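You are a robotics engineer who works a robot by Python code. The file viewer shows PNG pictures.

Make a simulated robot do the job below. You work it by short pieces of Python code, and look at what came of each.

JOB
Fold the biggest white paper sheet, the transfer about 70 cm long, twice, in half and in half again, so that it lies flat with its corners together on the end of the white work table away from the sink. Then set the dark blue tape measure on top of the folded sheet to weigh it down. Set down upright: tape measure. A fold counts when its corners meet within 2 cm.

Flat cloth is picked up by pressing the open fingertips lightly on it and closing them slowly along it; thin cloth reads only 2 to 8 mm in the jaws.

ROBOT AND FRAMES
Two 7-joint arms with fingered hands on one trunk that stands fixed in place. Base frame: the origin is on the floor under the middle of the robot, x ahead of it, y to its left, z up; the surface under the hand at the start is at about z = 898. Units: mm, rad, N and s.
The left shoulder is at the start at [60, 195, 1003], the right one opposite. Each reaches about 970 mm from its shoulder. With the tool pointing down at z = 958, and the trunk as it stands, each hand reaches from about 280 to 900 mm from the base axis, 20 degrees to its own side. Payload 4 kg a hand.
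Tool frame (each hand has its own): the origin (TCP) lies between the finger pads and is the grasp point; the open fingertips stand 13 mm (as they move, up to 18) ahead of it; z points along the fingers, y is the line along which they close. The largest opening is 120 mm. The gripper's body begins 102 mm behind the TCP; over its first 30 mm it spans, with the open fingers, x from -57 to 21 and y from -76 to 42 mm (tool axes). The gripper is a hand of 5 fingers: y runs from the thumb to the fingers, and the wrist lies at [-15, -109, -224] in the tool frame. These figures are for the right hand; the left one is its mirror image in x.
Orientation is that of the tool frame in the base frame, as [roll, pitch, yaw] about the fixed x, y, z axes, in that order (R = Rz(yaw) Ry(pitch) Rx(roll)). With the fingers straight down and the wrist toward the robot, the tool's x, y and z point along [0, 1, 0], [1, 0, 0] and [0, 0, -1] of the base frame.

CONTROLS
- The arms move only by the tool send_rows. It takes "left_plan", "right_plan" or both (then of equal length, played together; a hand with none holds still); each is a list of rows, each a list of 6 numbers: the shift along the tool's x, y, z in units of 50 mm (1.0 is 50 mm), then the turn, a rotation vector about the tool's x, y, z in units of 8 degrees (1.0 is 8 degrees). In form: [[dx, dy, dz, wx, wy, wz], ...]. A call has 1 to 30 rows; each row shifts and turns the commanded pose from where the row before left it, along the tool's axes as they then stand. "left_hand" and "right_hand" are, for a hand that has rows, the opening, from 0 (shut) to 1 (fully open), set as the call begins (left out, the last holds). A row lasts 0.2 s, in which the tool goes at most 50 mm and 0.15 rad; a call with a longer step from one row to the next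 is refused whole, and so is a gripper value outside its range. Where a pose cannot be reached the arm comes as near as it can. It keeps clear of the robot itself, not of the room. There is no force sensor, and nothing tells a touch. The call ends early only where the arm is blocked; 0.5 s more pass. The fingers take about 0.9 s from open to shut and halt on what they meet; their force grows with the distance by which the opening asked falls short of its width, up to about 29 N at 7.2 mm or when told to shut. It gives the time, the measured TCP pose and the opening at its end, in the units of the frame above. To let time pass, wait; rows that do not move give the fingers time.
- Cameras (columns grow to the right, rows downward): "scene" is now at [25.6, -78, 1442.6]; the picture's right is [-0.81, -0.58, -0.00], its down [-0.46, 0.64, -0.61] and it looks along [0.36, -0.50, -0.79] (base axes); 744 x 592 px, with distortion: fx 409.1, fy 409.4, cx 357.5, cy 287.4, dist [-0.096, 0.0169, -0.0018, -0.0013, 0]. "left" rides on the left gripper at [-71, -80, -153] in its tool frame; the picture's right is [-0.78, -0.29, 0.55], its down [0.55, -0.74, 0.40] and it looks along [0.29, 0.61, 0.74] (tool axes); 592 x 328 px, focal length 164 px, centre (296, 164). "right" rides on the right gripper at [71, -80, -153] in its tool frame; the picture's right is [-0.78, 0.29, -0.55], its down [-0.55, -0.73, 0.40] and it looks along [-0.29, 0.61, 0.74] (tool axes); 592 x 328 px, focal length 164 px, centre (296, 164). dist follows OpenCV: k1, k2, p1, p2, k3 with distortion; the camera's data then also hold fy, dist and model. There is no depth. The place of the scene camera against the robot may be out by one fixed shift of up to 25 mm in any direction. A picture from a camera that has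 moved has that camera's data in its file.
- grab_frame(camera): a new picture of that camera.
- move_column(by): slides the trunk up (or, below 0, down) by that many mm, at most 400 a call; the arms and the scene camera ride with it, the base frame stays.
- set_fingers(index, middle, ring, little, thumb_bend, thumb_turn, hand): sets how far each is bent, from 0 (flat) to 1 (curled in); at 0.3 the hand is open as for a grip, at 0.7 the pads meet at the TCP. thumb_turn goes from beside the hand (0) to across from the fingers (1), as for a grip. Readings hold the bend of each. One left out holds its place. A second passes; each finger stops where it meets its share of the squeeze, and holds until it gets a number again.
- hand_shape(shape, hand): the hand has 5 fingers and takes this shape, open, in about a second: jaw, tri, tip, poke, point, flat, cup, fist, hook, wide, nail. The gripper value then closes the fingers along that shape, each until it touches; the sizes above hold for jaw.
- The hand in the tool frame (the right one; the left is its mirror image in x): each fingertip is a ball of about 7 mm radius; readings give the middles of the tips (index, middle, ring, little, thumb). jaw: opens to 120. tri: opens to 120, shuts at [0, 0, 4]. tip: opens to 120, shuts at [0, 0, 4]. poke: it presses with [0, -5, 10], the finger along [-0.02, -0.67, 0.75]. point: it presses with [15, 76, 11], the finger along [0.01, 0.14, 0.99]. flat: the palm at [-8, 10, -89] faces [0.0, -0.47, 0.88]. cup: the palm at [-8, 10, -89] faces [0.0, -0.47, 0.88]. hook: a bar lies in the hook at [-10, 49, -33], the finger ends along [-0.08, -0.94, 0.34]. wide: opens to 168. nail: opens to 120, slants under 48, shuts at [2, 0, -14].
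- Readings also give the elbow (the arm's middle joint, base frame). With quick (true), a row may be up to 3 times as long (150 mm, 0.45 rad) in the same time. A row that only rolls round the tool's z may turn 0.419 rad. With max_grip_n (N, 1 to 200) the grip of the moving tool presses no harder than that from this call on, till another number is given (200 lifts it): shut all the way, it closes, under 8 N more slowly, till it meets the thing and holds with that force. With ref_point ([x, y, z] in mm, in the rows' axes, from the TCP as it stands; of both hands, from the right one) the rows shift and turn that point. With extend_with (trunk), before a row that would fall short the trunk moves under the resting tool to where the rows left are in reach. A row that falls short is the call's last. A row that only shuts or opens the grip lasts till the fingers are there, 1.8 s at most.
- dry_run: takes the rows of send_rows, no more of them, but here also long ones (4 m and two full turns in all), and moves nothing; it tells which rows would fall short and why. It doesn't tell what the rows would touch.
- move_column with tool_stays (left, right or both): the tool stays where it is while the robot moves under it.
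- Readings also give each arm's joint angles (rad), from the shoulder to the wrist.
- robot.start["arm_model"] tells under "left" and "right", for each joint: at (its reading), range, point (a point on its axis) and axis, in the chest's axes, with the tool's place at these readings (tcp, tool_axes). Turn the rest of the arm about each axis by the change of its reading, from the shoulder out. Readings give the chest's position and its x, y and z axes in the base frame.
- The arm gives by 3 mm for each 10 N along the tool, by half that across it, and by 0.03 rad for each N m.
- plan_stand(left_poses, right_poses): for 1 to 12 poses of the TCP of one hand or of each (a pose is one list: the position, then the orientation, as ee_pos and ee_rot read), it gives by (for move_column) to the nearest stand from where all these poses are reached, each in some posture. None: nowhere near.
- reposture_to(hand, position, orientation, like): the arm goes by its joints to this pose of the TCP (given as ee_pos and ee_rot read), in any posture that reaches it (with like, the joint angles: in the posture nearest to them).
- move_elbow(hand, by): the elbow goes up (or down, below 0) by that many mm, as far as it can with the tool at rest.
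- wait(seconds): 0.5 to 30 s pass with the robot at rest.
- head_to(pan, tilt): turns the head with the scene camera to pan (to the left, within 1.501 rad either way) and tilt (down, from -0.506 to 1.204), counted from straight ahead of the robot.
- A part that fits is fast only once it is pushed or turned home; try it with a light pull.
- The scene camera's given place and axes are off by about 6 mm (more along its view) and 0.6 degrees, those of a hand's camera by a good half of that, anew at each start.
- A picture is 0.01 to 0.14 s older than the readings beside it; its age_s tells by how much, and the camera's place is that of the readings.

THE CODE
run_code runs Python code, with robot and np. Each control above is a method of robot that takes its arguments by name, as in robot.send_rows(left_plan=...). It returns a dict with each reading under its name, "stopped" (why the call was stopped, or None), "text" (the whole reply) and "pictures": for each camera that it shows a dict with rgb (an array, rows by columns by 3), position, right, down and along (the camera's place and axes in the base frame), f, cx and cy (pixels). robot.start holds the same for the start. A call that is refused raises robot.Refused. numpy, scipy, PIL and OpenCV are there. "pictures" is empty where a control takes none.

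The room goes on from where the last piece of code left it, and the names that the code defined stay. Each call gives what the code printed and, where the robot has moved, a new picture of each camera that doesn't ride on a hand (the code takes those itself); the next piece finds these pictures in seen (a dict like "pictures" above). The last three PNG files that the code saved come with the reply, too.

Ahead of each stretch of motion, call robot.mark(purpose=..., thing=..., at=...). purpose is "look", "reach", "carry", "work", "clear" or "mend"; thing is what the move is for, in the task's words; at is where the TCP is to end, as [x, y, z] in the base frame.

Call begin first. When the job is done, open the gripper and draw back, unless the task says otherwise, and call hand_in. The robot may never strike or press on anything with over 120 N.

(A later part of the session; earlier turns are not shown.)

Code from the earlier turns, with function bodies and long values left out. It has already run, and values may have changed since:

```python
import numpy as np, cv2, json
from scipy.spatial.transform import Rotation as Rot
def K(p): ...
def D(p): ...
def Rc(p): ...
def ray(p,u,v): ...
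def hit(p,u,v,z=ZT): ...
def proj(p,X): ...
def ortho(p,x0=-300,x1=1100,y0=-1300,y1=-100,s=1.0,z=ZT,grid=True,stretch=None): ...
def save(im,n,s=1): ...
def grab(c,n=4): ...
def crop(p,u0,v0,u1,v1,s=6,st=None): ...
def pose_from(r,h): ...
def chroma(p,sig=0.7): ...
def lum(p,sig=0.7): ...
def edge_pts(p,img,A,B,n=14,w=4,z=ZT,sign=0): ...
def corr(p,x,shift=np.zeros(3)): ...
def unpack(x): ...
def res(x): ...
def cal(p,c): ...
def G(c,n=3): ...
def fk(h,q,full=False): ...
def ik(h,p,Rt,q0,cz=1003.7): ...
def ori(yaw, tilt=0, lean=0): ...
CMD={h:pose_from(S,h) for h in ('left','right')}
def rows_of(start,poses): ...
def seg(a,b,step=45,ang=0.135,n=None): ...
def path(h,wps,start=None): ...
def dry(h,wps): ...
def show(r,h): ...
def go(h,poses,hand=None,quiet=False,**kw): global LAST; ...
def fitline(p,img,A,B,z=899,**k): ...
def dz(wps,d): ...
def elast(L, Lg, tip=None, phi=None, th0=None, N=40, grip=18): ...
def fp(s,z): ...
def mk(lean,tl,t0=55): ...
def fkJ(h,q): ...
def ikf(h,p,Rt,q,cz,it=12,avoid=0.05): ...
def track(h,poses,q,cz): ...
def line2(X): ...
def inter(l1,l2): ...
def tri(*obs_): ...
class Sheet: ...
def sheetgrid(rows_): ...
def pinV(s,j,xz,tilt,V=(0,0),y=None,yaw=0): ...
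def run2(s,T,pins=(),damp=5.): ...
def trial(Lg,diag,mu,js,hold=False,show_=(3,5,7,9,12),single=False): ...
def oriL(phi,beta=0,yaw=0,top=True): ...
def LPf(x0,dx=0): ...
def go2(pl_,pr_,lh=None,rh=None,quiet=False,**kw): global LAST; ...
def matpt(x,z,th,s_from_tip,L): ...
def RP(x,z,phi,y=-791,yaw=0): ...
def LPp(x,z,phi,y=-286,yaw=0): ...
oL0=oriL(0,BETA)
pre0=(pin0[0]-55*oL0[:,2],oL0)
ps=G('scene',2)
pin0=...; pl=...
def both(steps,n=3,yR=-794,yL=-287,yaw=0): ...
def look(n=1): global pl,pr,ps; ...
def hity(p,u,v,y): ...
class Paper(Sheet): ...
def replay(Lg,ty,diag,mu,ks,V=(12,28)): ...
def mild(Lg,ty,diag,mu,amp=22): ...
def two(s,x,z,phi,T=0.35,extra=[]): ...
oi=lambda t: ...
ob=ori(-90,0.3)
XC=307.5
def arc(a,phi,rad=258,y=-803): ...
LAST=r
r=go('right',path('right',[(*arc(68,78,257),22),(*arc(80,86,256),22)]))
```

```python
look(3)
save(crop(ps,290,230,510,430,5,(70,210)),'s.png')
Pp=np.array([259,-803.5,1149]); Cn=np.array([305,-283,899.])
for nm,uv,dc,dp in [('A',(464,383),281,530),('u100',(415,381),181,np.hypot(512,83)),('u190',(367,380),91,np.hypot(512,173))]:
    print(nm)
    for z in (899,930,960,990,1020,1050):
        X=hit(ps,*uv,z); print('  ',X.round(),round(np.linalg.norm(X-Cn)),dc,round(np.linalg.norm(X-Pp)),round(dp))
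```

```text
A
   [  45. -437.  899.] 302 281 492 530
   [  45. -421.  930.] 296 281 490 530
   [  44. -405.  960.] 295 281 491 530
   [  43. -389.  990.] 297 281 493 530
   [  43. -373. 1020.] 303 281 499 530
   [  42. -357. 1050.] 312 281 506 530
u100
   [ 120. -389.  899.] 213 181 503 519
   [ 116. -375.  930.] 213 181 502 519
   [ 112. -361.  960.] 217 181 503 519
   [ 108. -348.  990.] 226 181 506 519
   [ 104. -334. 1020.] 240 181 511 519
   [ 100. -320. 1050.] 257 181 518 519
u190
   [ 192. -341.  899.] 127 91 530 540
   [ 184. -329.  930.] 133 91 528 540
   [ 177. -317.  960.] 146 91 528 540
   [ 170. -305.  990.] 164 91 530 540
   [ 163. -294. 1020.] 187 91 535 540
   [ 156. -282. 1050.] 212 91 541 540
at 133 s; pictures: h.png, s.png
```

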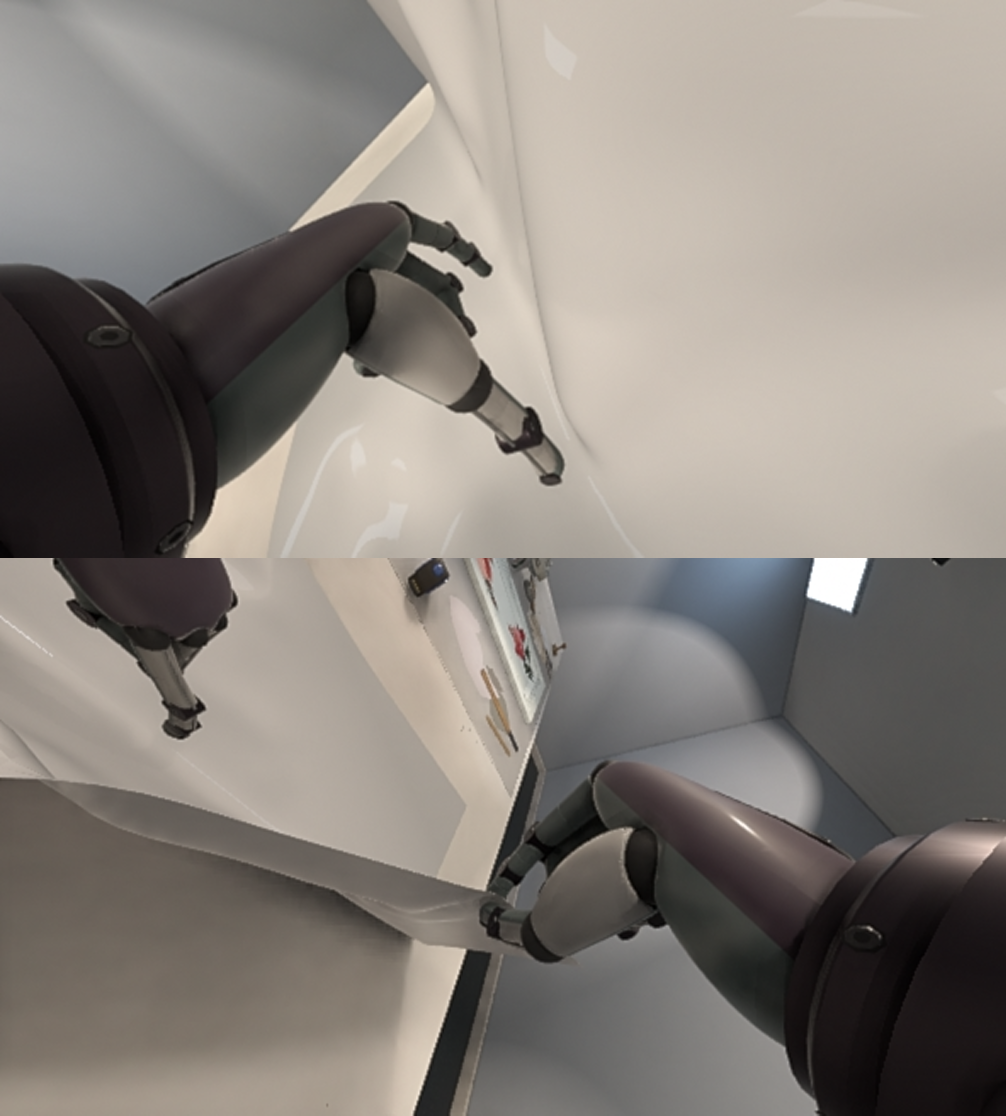

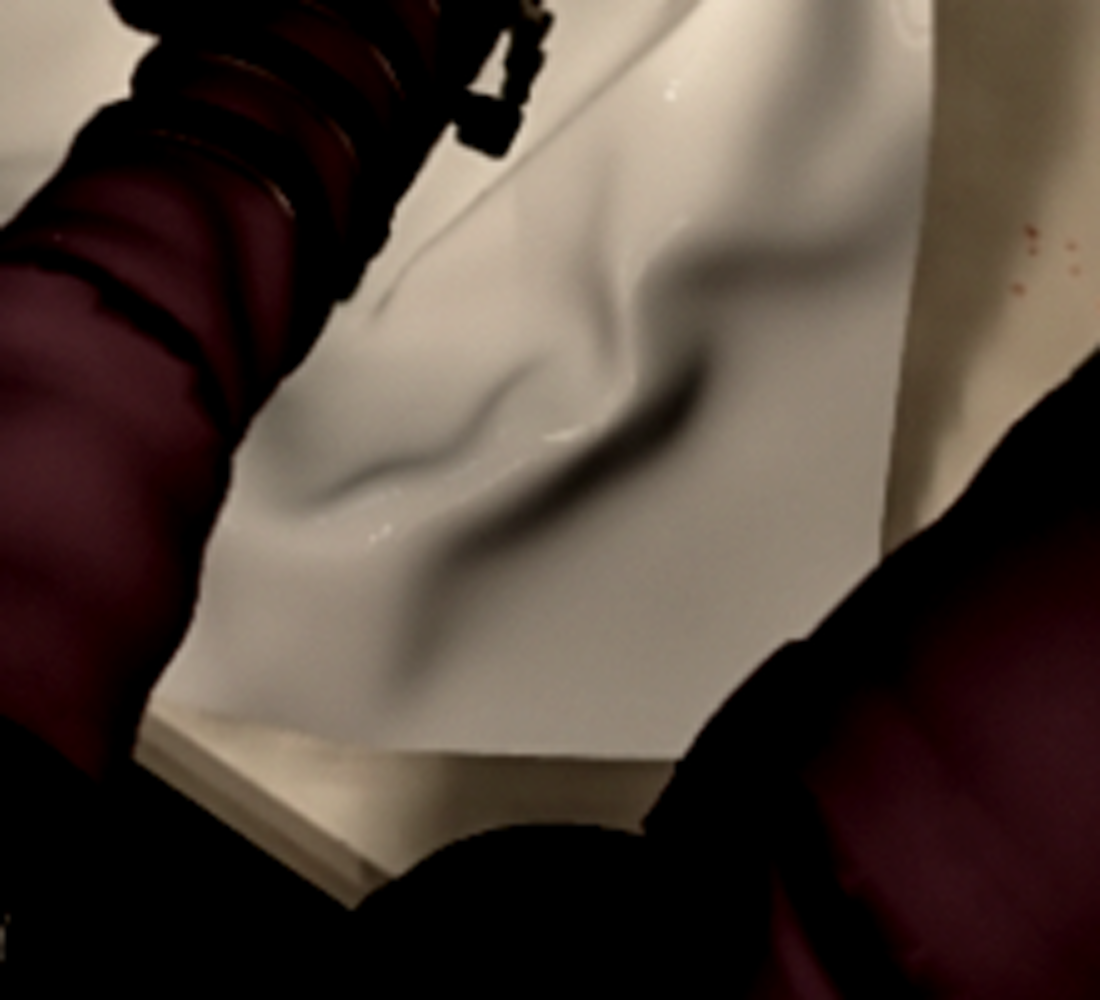

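```python
robot.mark(purpose="mend",thing="white paper sheet",at=[60,-803,985])
r=go('right',path('right',[(*arc(60,72,258),30),(*arc(40,56,260),30),(*arc(20,44,260),30)]))
r=go('left',path('left',[((325,-555,935),ob,30),((315,-430,935),ob)]))
look(2); save(ortho(ps,-50,700,-1050,-200,1.2,z=899,stretch=(100,200)),'o.png')
```

```text
right t 136.1 pos [61.0, -798.8, 987.6] cmd [  60.4 -800.8  990.6] rot err [0.24 0.05 0.16] w 0.3 stopped None
  bend [0.7, 1.0, 1.0, 1.0, 0.7, 1.0] q [-0.367, -1.461, -1.314, 1.567, -0.024, 0.777, -1.97] elbow [-252.8, -360.6, 1143.7] chest z 1153.2
  tips [[(67.4), (-801.6), (986.5)], [(11.4), (-771.4), (1029.4)], [(-0.8), (-780.6), (1039.0)], [(-9.8), (-789.7), (1046.7)], [(56.7), (-800.9), (977.6)]]
left t 137.8 pos [313.3, -430.0, 936.8] cmd [ 315. -430.  935.] rot err [-0.19  0.17 -0.23] w 119.5 stopped None
  bend [0.3, 0.93, 0.95, 0.96, 0.3, 0.97] q [-1.119, 1.126, 0.084, 1.443, 0.157, 0.297, -0.567] elbow [204.8, -47.1, 1365.3] chest z 1150.7
  tips [[(313.8), (-497.5), (932.0)], [(320.5), (-421.0), (993.1)], [(337.3), (-419.2), (1001.3)], [(351.3), (-417.6), (1010.0)], [(313.0), (-363.0), (935.4)]]
at 138 s; pictures: scene, h.png, o.png
```

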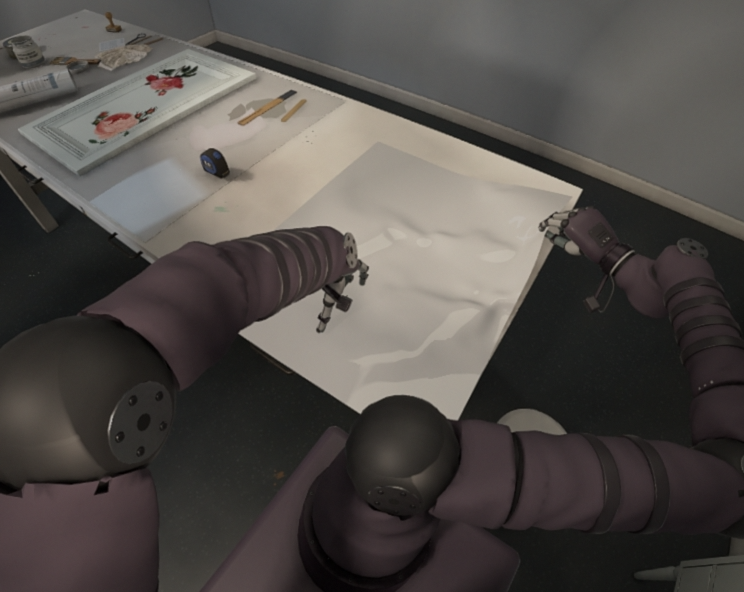

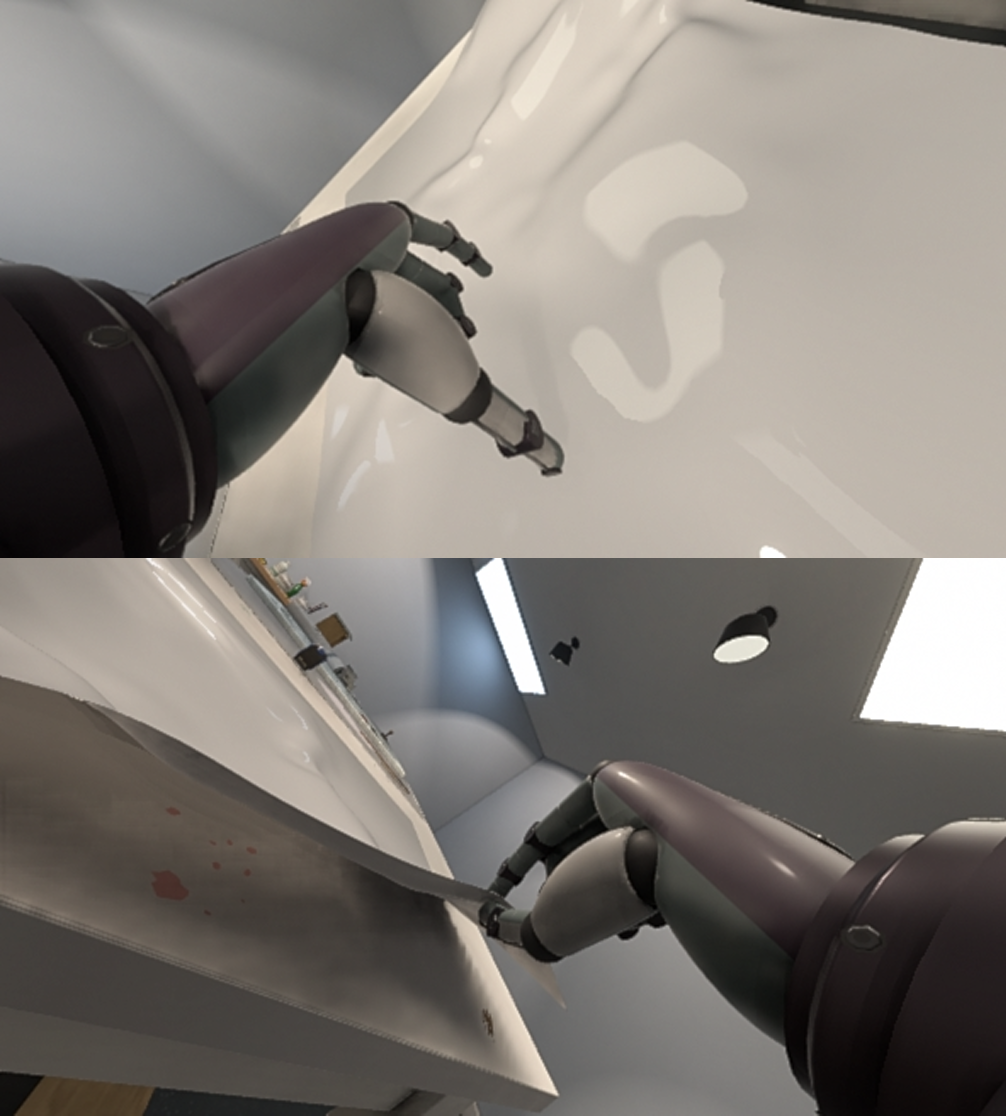

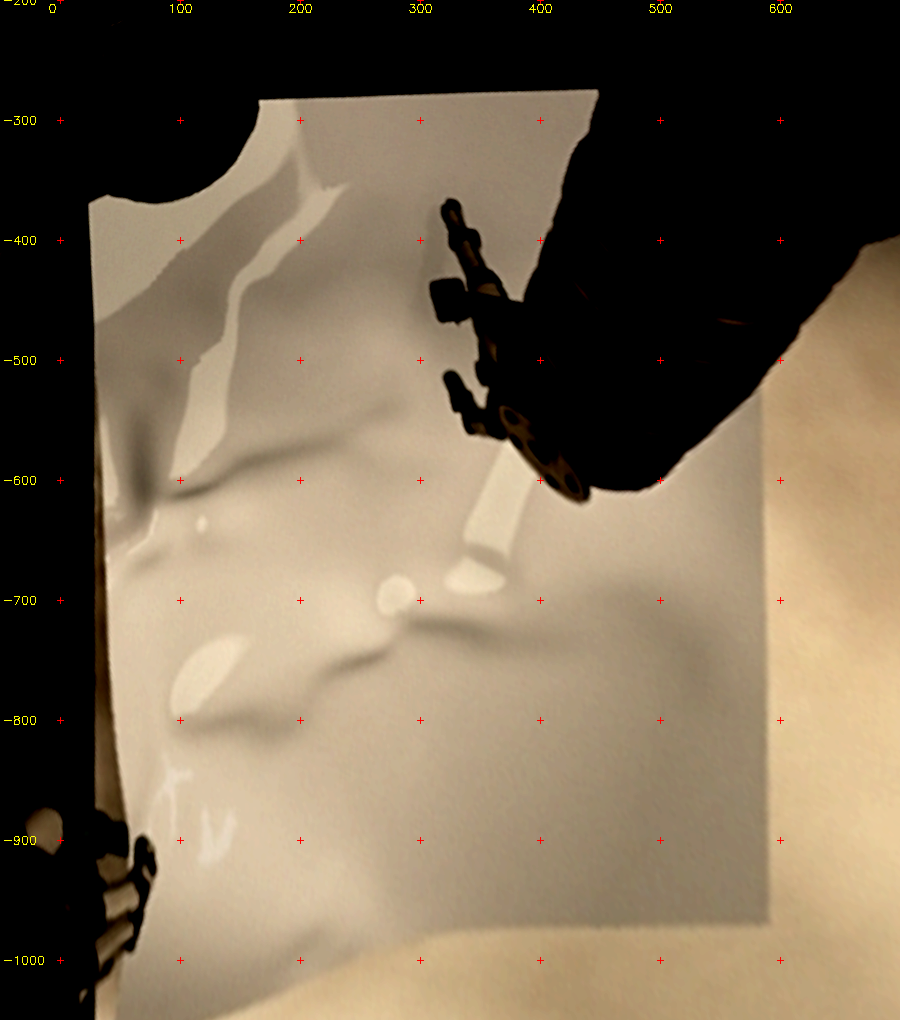

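```python
robot.mark(purpose="work",thing="white paper sheet",at=[447,-421,907])
ob=ori(-90,1.3)
r=go('left',path('left',[((315,-430,916),ob,20),((315,-430,907),ob,5)]),quiet=True)
PL=seg(CMD['left'],((447.5,-421,907),ori(-91,1.3)),n=8); PR=seg(CMD['right'],RP(187,72,42,y=-789,yaw=-1),n=8)
PL+=seg(PL[-1],((445,-400,955),ori(-90,1.3)),n=2)
r=go2(PL,PR,quiet=True)
o0=CMD['left'][1]; rv=Rot.from_matrix(o0.T@oL0).as_rotvec(); oi=lambda t:o0@Rot.from_rotvec(rv*t).as_matrix()
WL=[((415,-235,1005),oi(0.55)),((335,-210,932),oi(0.9)),pre0]
PL=path('left',WL)
print('min z over sheet',min([(p_+o_@t)[2] for p_,o_ in PL for t in ([0,31,10],[0,-31,10],[-71,-80,-153]) if (p_+o_@t)[1]<-255]))
d=robot.dry_run(left_plan=rows_of(CMD['left'],PL)); print(d['text'].split('\n')[0])
if 'every' in d['text']:
    robot.mark(purpose="reach",thing="white paper sheet",at=pin0[0].round().tolist())
    r=go('left',PL,hand=0.4)
    look(2); save(ortho(ps,50,850,-1050,-200,1,z=899,stretch=(100,200)),'o.png')
    Xs=fitline(ps,lum(ps),(200,-273),(320,-271),n=5); Xl=fitline(pl,lum(pl),(235,-270),(330,-268),n=5,w=8); print(Xs.round(1).tolist(),Xl.round(1).tolist())
```

```text
min z over sheet 949.1661551134623
every row is in reach
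left t 145.9 pos [294.5, -237.1, 901.3] cmd [ 293.6 -239.1  899. ] rot err [-0.18 -0.55  0.11] w 48.0 stopped None
  bend [0.54, 0.93, 0.95, 0.96, 0.55, 1.0] q [-0.576, 1.091, -0.024, 1.806, 1.007, 0.796, 0.651] elbow [336.5, 69.8, 1334.8] chest z 1152.5
  tips [[(291.6), (-241.9), (870.5)], [(322.9), (-187.8), (910.0)], [(314.5), (-171.2), (911.7)], [(308.6), (-155.7), (913.1)], [(291.8), (-240.2), (933.9)]]
[[199.9, -271.3], [229.8, -269.9], [259.7, -268.9], [289.6, -267.4], [319.5, -266.9]] [[238.9, -266.6], [262.5, -265.8], [286.5, -264.6], [309.8, -264.0], [332.8, -263.9]]
at 146 s; pictures: scene, h.png, o.png
```

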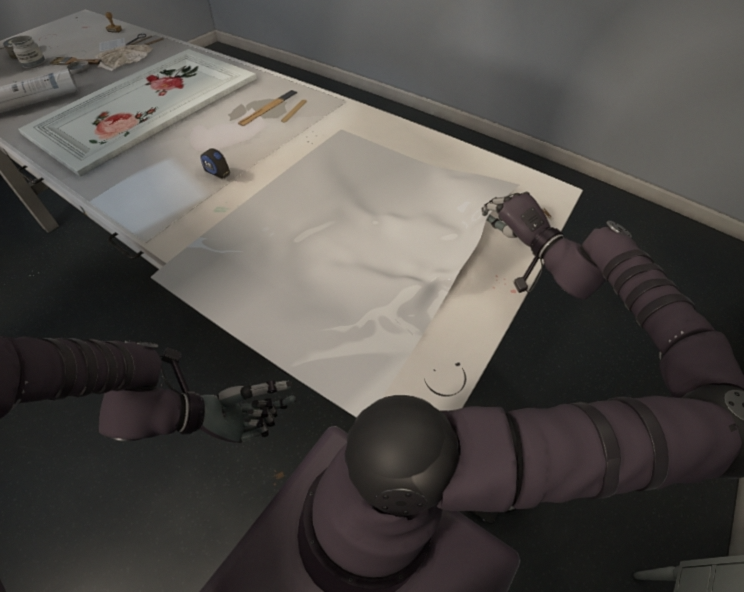

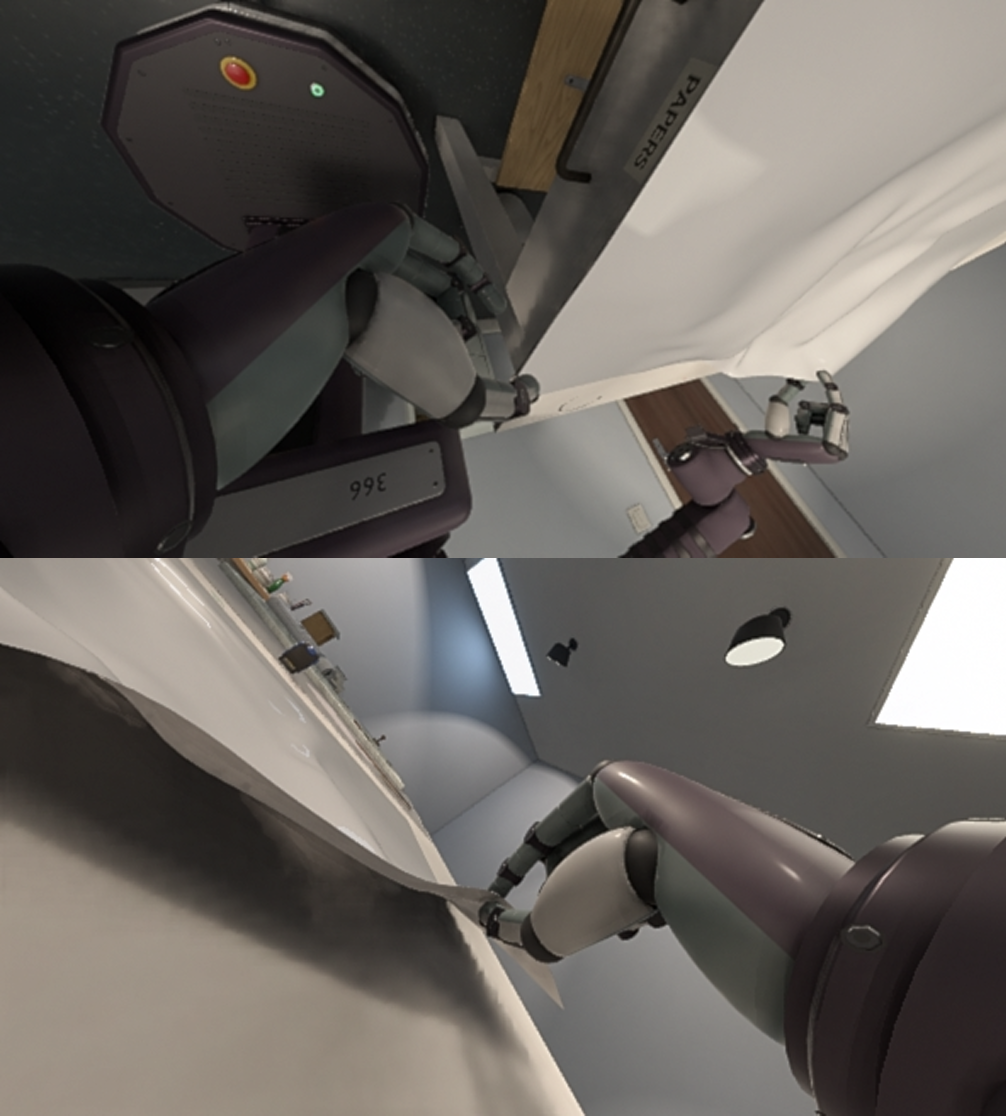

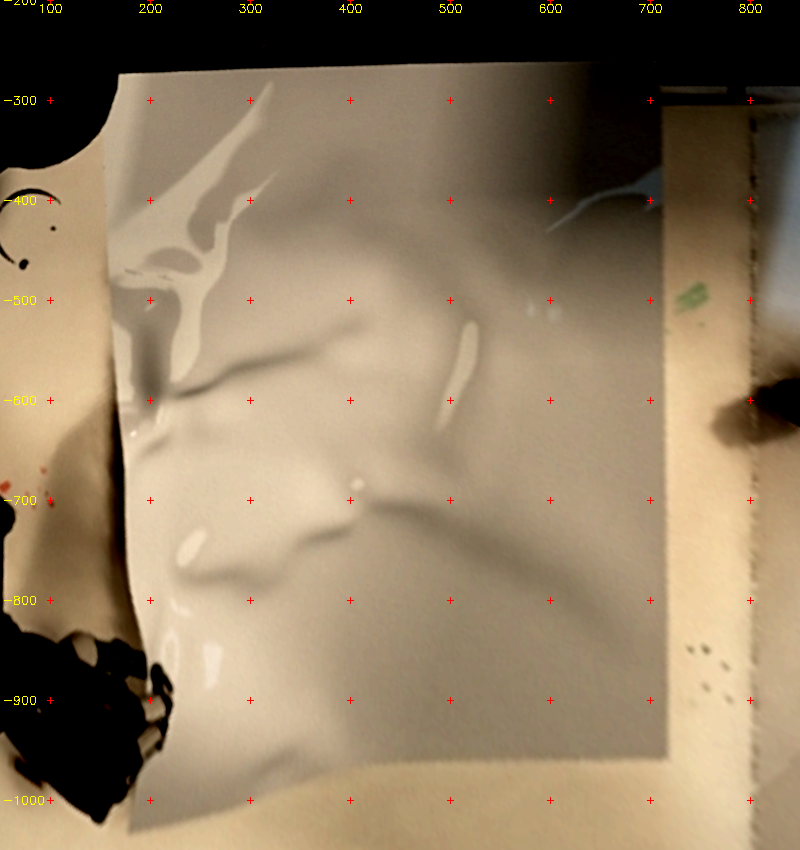

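```python
pin0=LPp(258,-2,0,y=-288)
r=go('left',path('left',[(pin0[0]-12*oL0[:,2],oL0,25),(pin0[0],oL0,12)]),quiet=True)
r=go('left',[CMD['left']],hand=0.0,max_grip_n=6)
XC=432
def pair(a,xc=None,rR=260,rL=174,pR=None,pL=None):
    xc=XC if xc is None else xc; c,s_=np.cos(np.radians(a)),np.sin(np.radians(a))
    return ((xc-rR*c,rR*s_,pR if pR is not None else a+12),(xc-rL*c,rL*s_,pL if pL is not None else a+6))
robot.mark(purpose="work",thing="white paper sheet",at=[490,-796,1034])
steps=[((192,85,42),(262,30,18)),((205,130,48),(277,78,38)),((228,172,55),(295,112,50)),((258,208,62),(313,138,58))]
r=go2(*both(steps,2,yR=-795,yL=-286))
look(1); save(crop(ps,130,60,560,430,2.6,(70,210)),'s.png')
```

```text
left t 149.5 pos [261.0, -283.1, 899.3] cmd [ 260.8 -284.5  897. ] rot err [-0.01 -0.44 -0.  ] w 0.2 stopped None
  bend [0.7, 0.94, 0.97, 0.97, 0.7, 1.0] q [-0.654, 1.138, 0.023, 1.787, 1.087, 0.731, 0.663] elbow [326.6, 41.4, 1332.5] chest z 1153.3
  tips [[(257.3), (-286.9), (894.6)], [(290.2), (-231.5), (906.2)], [(284.3), (-213.2), (909.4)], [(276.5), (-199.6), (909.5)], [(258.3), (-286.4), (907.8)]]
left t 152.1 pos [316.3, -283.1, 1034.9] cmd [ 314.5 -282.5 1034.7] rot err [ 0.08 -0.33  0.16] w 0.2 stopped None
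  bend [0.7, 1.0, 1.0, 1.0, 0.7, 1.0] q [-0.431, 1.236, 0.129, 1.504, 1.094, 1.508, 1.424] elbow [371.7, 81.6, 1280.5] chest z 1152.4
  tips [[(310.4), (-286.9), (1035.6)], [(339.8), (-223.1), (1005.8)], [(335.5), (-206.8), (1013.2)], [(333.4), (-193.5), (1019.9)], [(321.5), (-286.9), (1040.1)]]
right t 152.1 pos [257.2, -792.6, 1109.9] cmd [ 256.2 -792.8 1110.4] rot err [0.13 0.31 0.07] w 0.3 stopped None
  bend [0.7, 1.0, 1.0, 1.0, 0.7, 1.0] q [-0.464, -0.67, -1.407, 1.7, 0.469, 0.417, -1.967] elbow [-113.9, -411.4, 1370.0] chest z 1152.4
  tips [[(262.4), (-794.4), (1106.3)], [(222.7), (-765.5), (1165.0)], [(214.2), (-774.7), (1177.9)], [(208.0), (-784.0), (1188.0)], [(250.0), (-794.7), (1101.7)]]
at 152 s; pictures: scene, h.png, s.png
```

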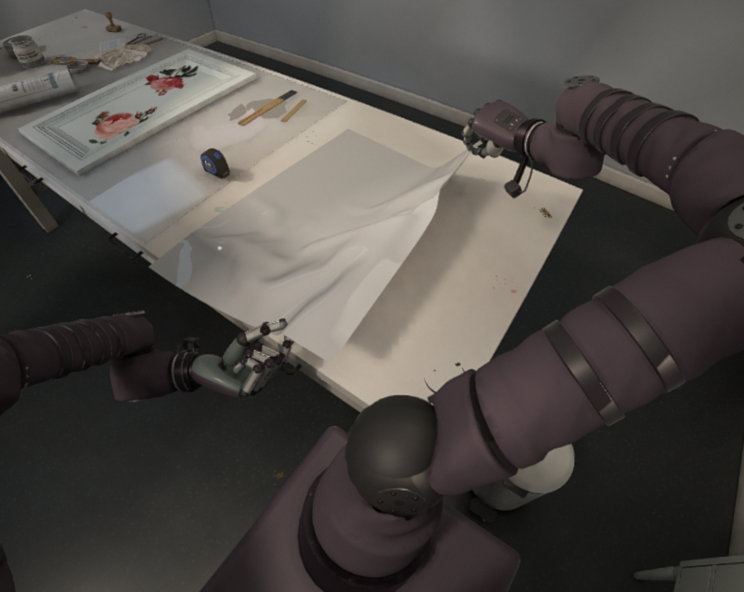

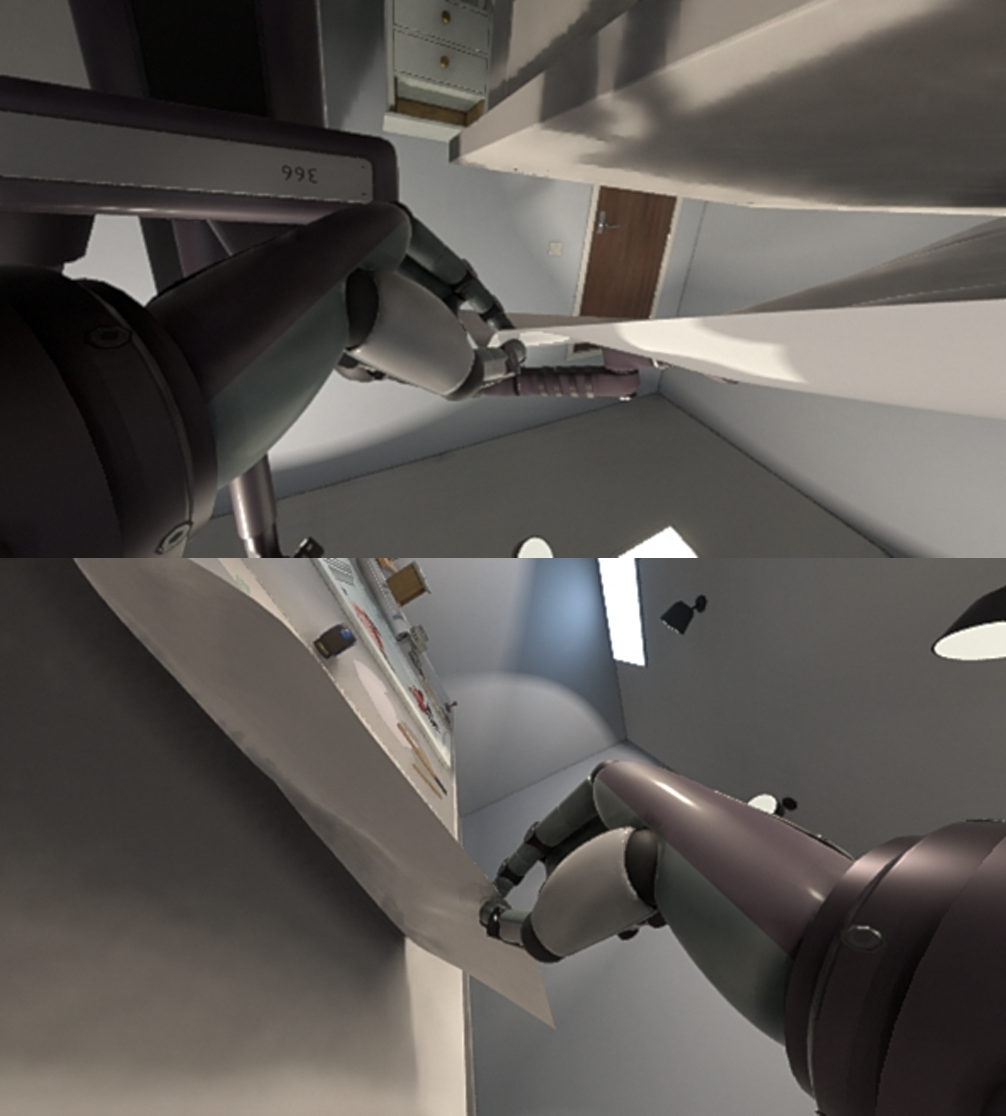

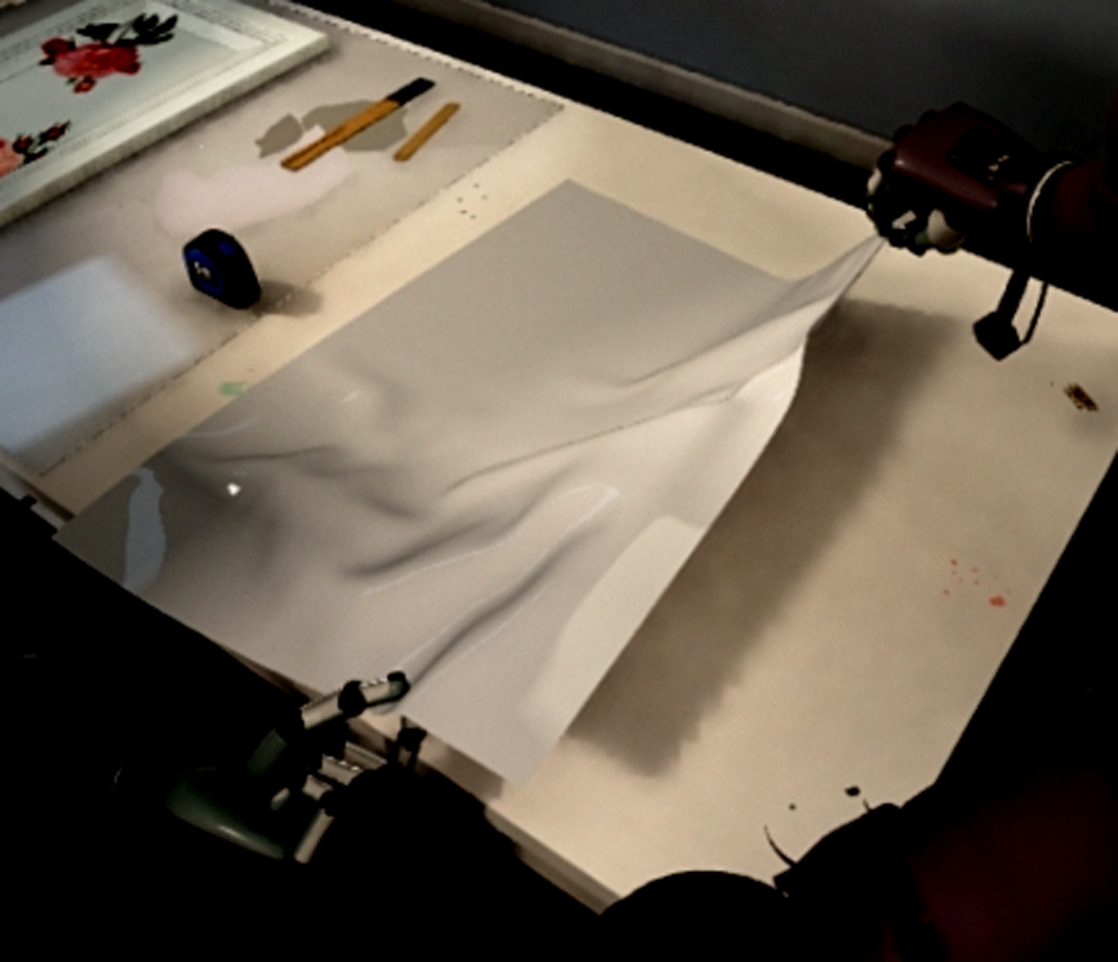

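```python
look(3)
print('B',hit(ps,149.5,267,899).round(),'C',hit(ps,348.5,129,899).round())
for uv in [(149.5,267),(178,286),(205,303),(240,322),(330,362)]: print(uv,hity(ps,*uv,-268).round(),hit(ps,*uv,899).round())
save(crop(ps,135,190,400,380,4.5,(70,200)),'s.png')
save(ortho(ps,200,850,-1050,-200,1,z=899,stretch=(80,200)),'o.png')
```

```text
B [ 732. -274.  899.] C [ 698. -971.  899.]
(149.5, 267) [ 709. -268.  921.] [ 732. -274.  899.]
(178, 286) [ 607. -268.  933.] [ 637. -278.  899.]
(205, 303) [ 519. -268.  947.] [ 556. -283.  899.]
(240, 322) [ 415. -268.  977.] [ 465. -293.  899.]
(330, 362) [ 211. -268. 1063.] [ 268. -329.  899.]
at 153 s; pictures: h.png, s.png, o.png
```

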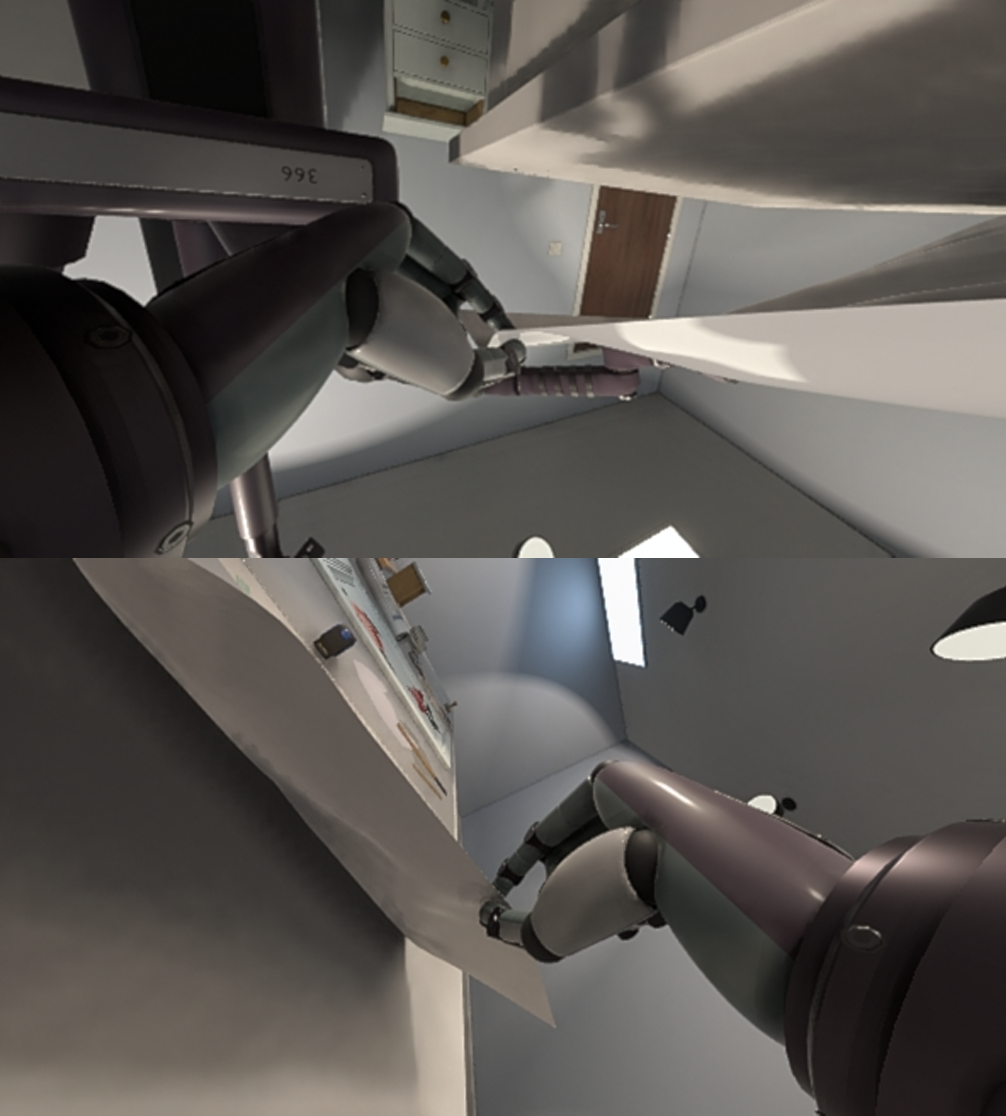

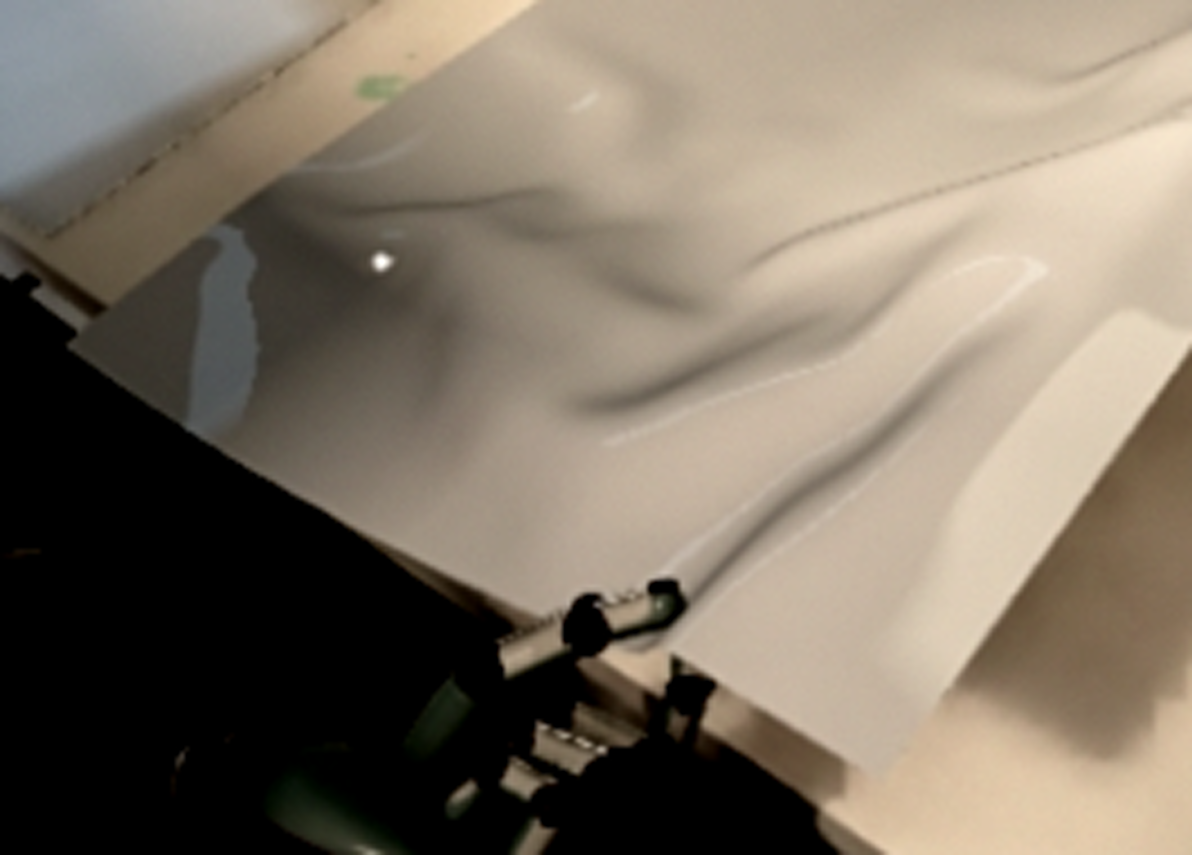

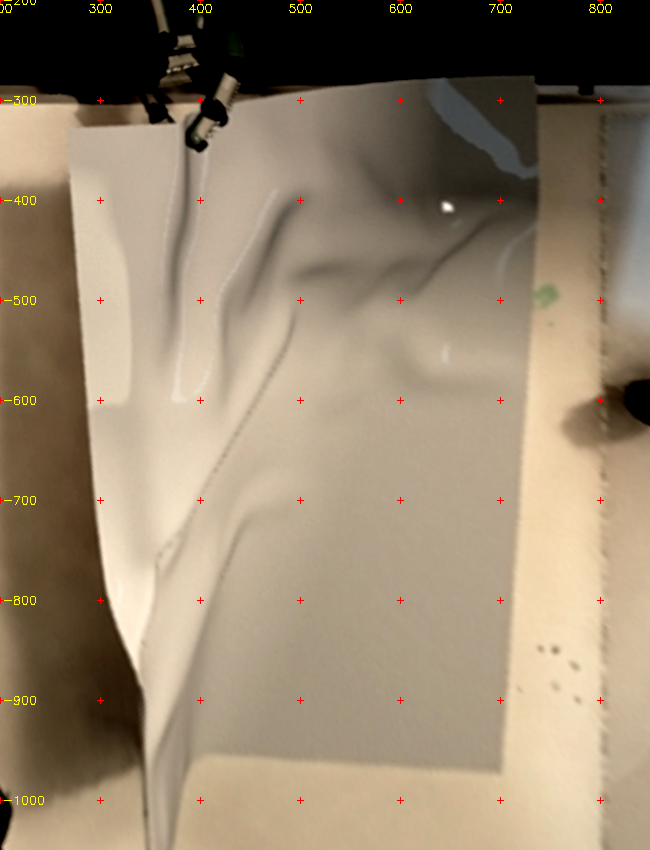

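```python
oR=ori(-93,1.3,-28)
pR,oRc=CMD['right']
def tipTCP(x,y,z,o_): return np.array([x,y,z])-3.5*o_[:,2]
pressT=tipTCP(461,-455,903.5,oR); print(pressT)
WR=[(pR-45*oRc[:,2]+[0,0,5],oRc),((350,-690,1170),ori(-35,10,10)),((470,-520,1080),ori(-80,1.3,-20)),(pressT+[8,0,85],oR),(pressT,oR),(pressT,oR),(pressT+[-125,8,0],ori(-90,1.3,-28))]
XC=443
WL=[CMD['left']]*5+[LPp(438,172,92),LPp(313,172,92)]
d=robot.dry_run(left_plan=rows_of(CMD['left'],WL),right_plan=rows_of(CMD['right'],WR)); print(d['text'])
q=np.array(LAST['right_joint angles'])
for i,(p_,o_) in enumerate(path('right',WR)):
    q,e,pts=ikf('right',p_,o_,q,1153,7)
    if i%3==0: print(p_.round(),q.round(2),round(e,1),pts[[3,5]].round().tolist())
```

```text
[ 459.3628 -454.844   906.5895]
left hand would fall short: row 7 (row 7: the arm would meet the other arm; short by 36.0 mm and 0.0 rad; another posture of the arm reaches the last pose; with extend_with the robot looks for a place from which the rows are in reach)
right hand would fall short: row 7 (row 7: joint 2, 4 at its end (1 is at the shoulder); short by 103.0 mm and 0.052 rad; the last pose is in reach with the trunk moved by -150.0 mm; with extend_with the robot looks for a place from which the rows are in reach)
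left fingertips at the last pose, as now bent (base frame): [[308.0, -286.0, 1072.0], [316.0, -222.0, 1032.0], [317.0, -205.0, 1040.0], [318.0, -192.0, 1047.0], [320.0, -285.0, 1070.0]]
right fingertips at the last pose, as now bent (base frame): [[339.0, -450.0, 902.0], [295.0, -440.0, 965.0], [277.0, -439.0, 965.0], [262.0, -438.0, 963.0], [337.0, -437.0, 903.0]]
[ 247. -782. 1130.] [-0.38 -0.65 -1.35  1.72  0.49  0.44 -1.96] 0.0 [[-118.0, -397.0, 1384.0], [57.0, -683.0, 1257.0]]
[ 283. -738. 1158.] [-0.   -0.31 -1.03  1.81  0.66  0.35 -1.65] 0.0 [[-29.0, -342.0, 1463.0], [124.0, -629.0, 1316.0]]
[ 350. -690. 1170.] [ 1.1  -0.15  0.24  1.91 -0.24  0.28 -0.2 ] 0.0 [[61.0, -298.0, 1492.0], [244.0, -587.0, 1371.0]]
[ 401. -617. 1131.] [ 1.81 -0.27  0.98  2.17 -0.77  0.08  0.89] 0.0 [[108.0, -251.0, 1500.0], [295.0, -517.0, 1333.0]]
[ 453. -544. 1093.] [ 2.13 -0.52  1.39  2.25 -0.55  0.03  1.34] 0.0 [[181.0, -183.0, 1486.0], [345.0, -448.0, 1295.0]]
[ 468. -477. 1021.] [ 2.23 -0.88  1.64  2.39 -0.2  -0.16  1.67] 0.0 [[258.0, -89.0, 1428.0], [356.0, -365.0, 1214.0]]
[ 459. -455.  907.] [ 2.25 -1.22  1.94  2.44  0.05 -0.43  1.87] 103.6 [[298.0, -6.0, 1336.0], [362.0, -284.0, 1114.0]]
[ 376. -450.  907.] [ 2.25 -1.23  1.95  2.57  0.03 -0.71  1.89] 164.9 [[299.0, -5.0, 1333.0], [319.0, -288.0, 1110.0]]
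at 153 s; pictures: scene
```

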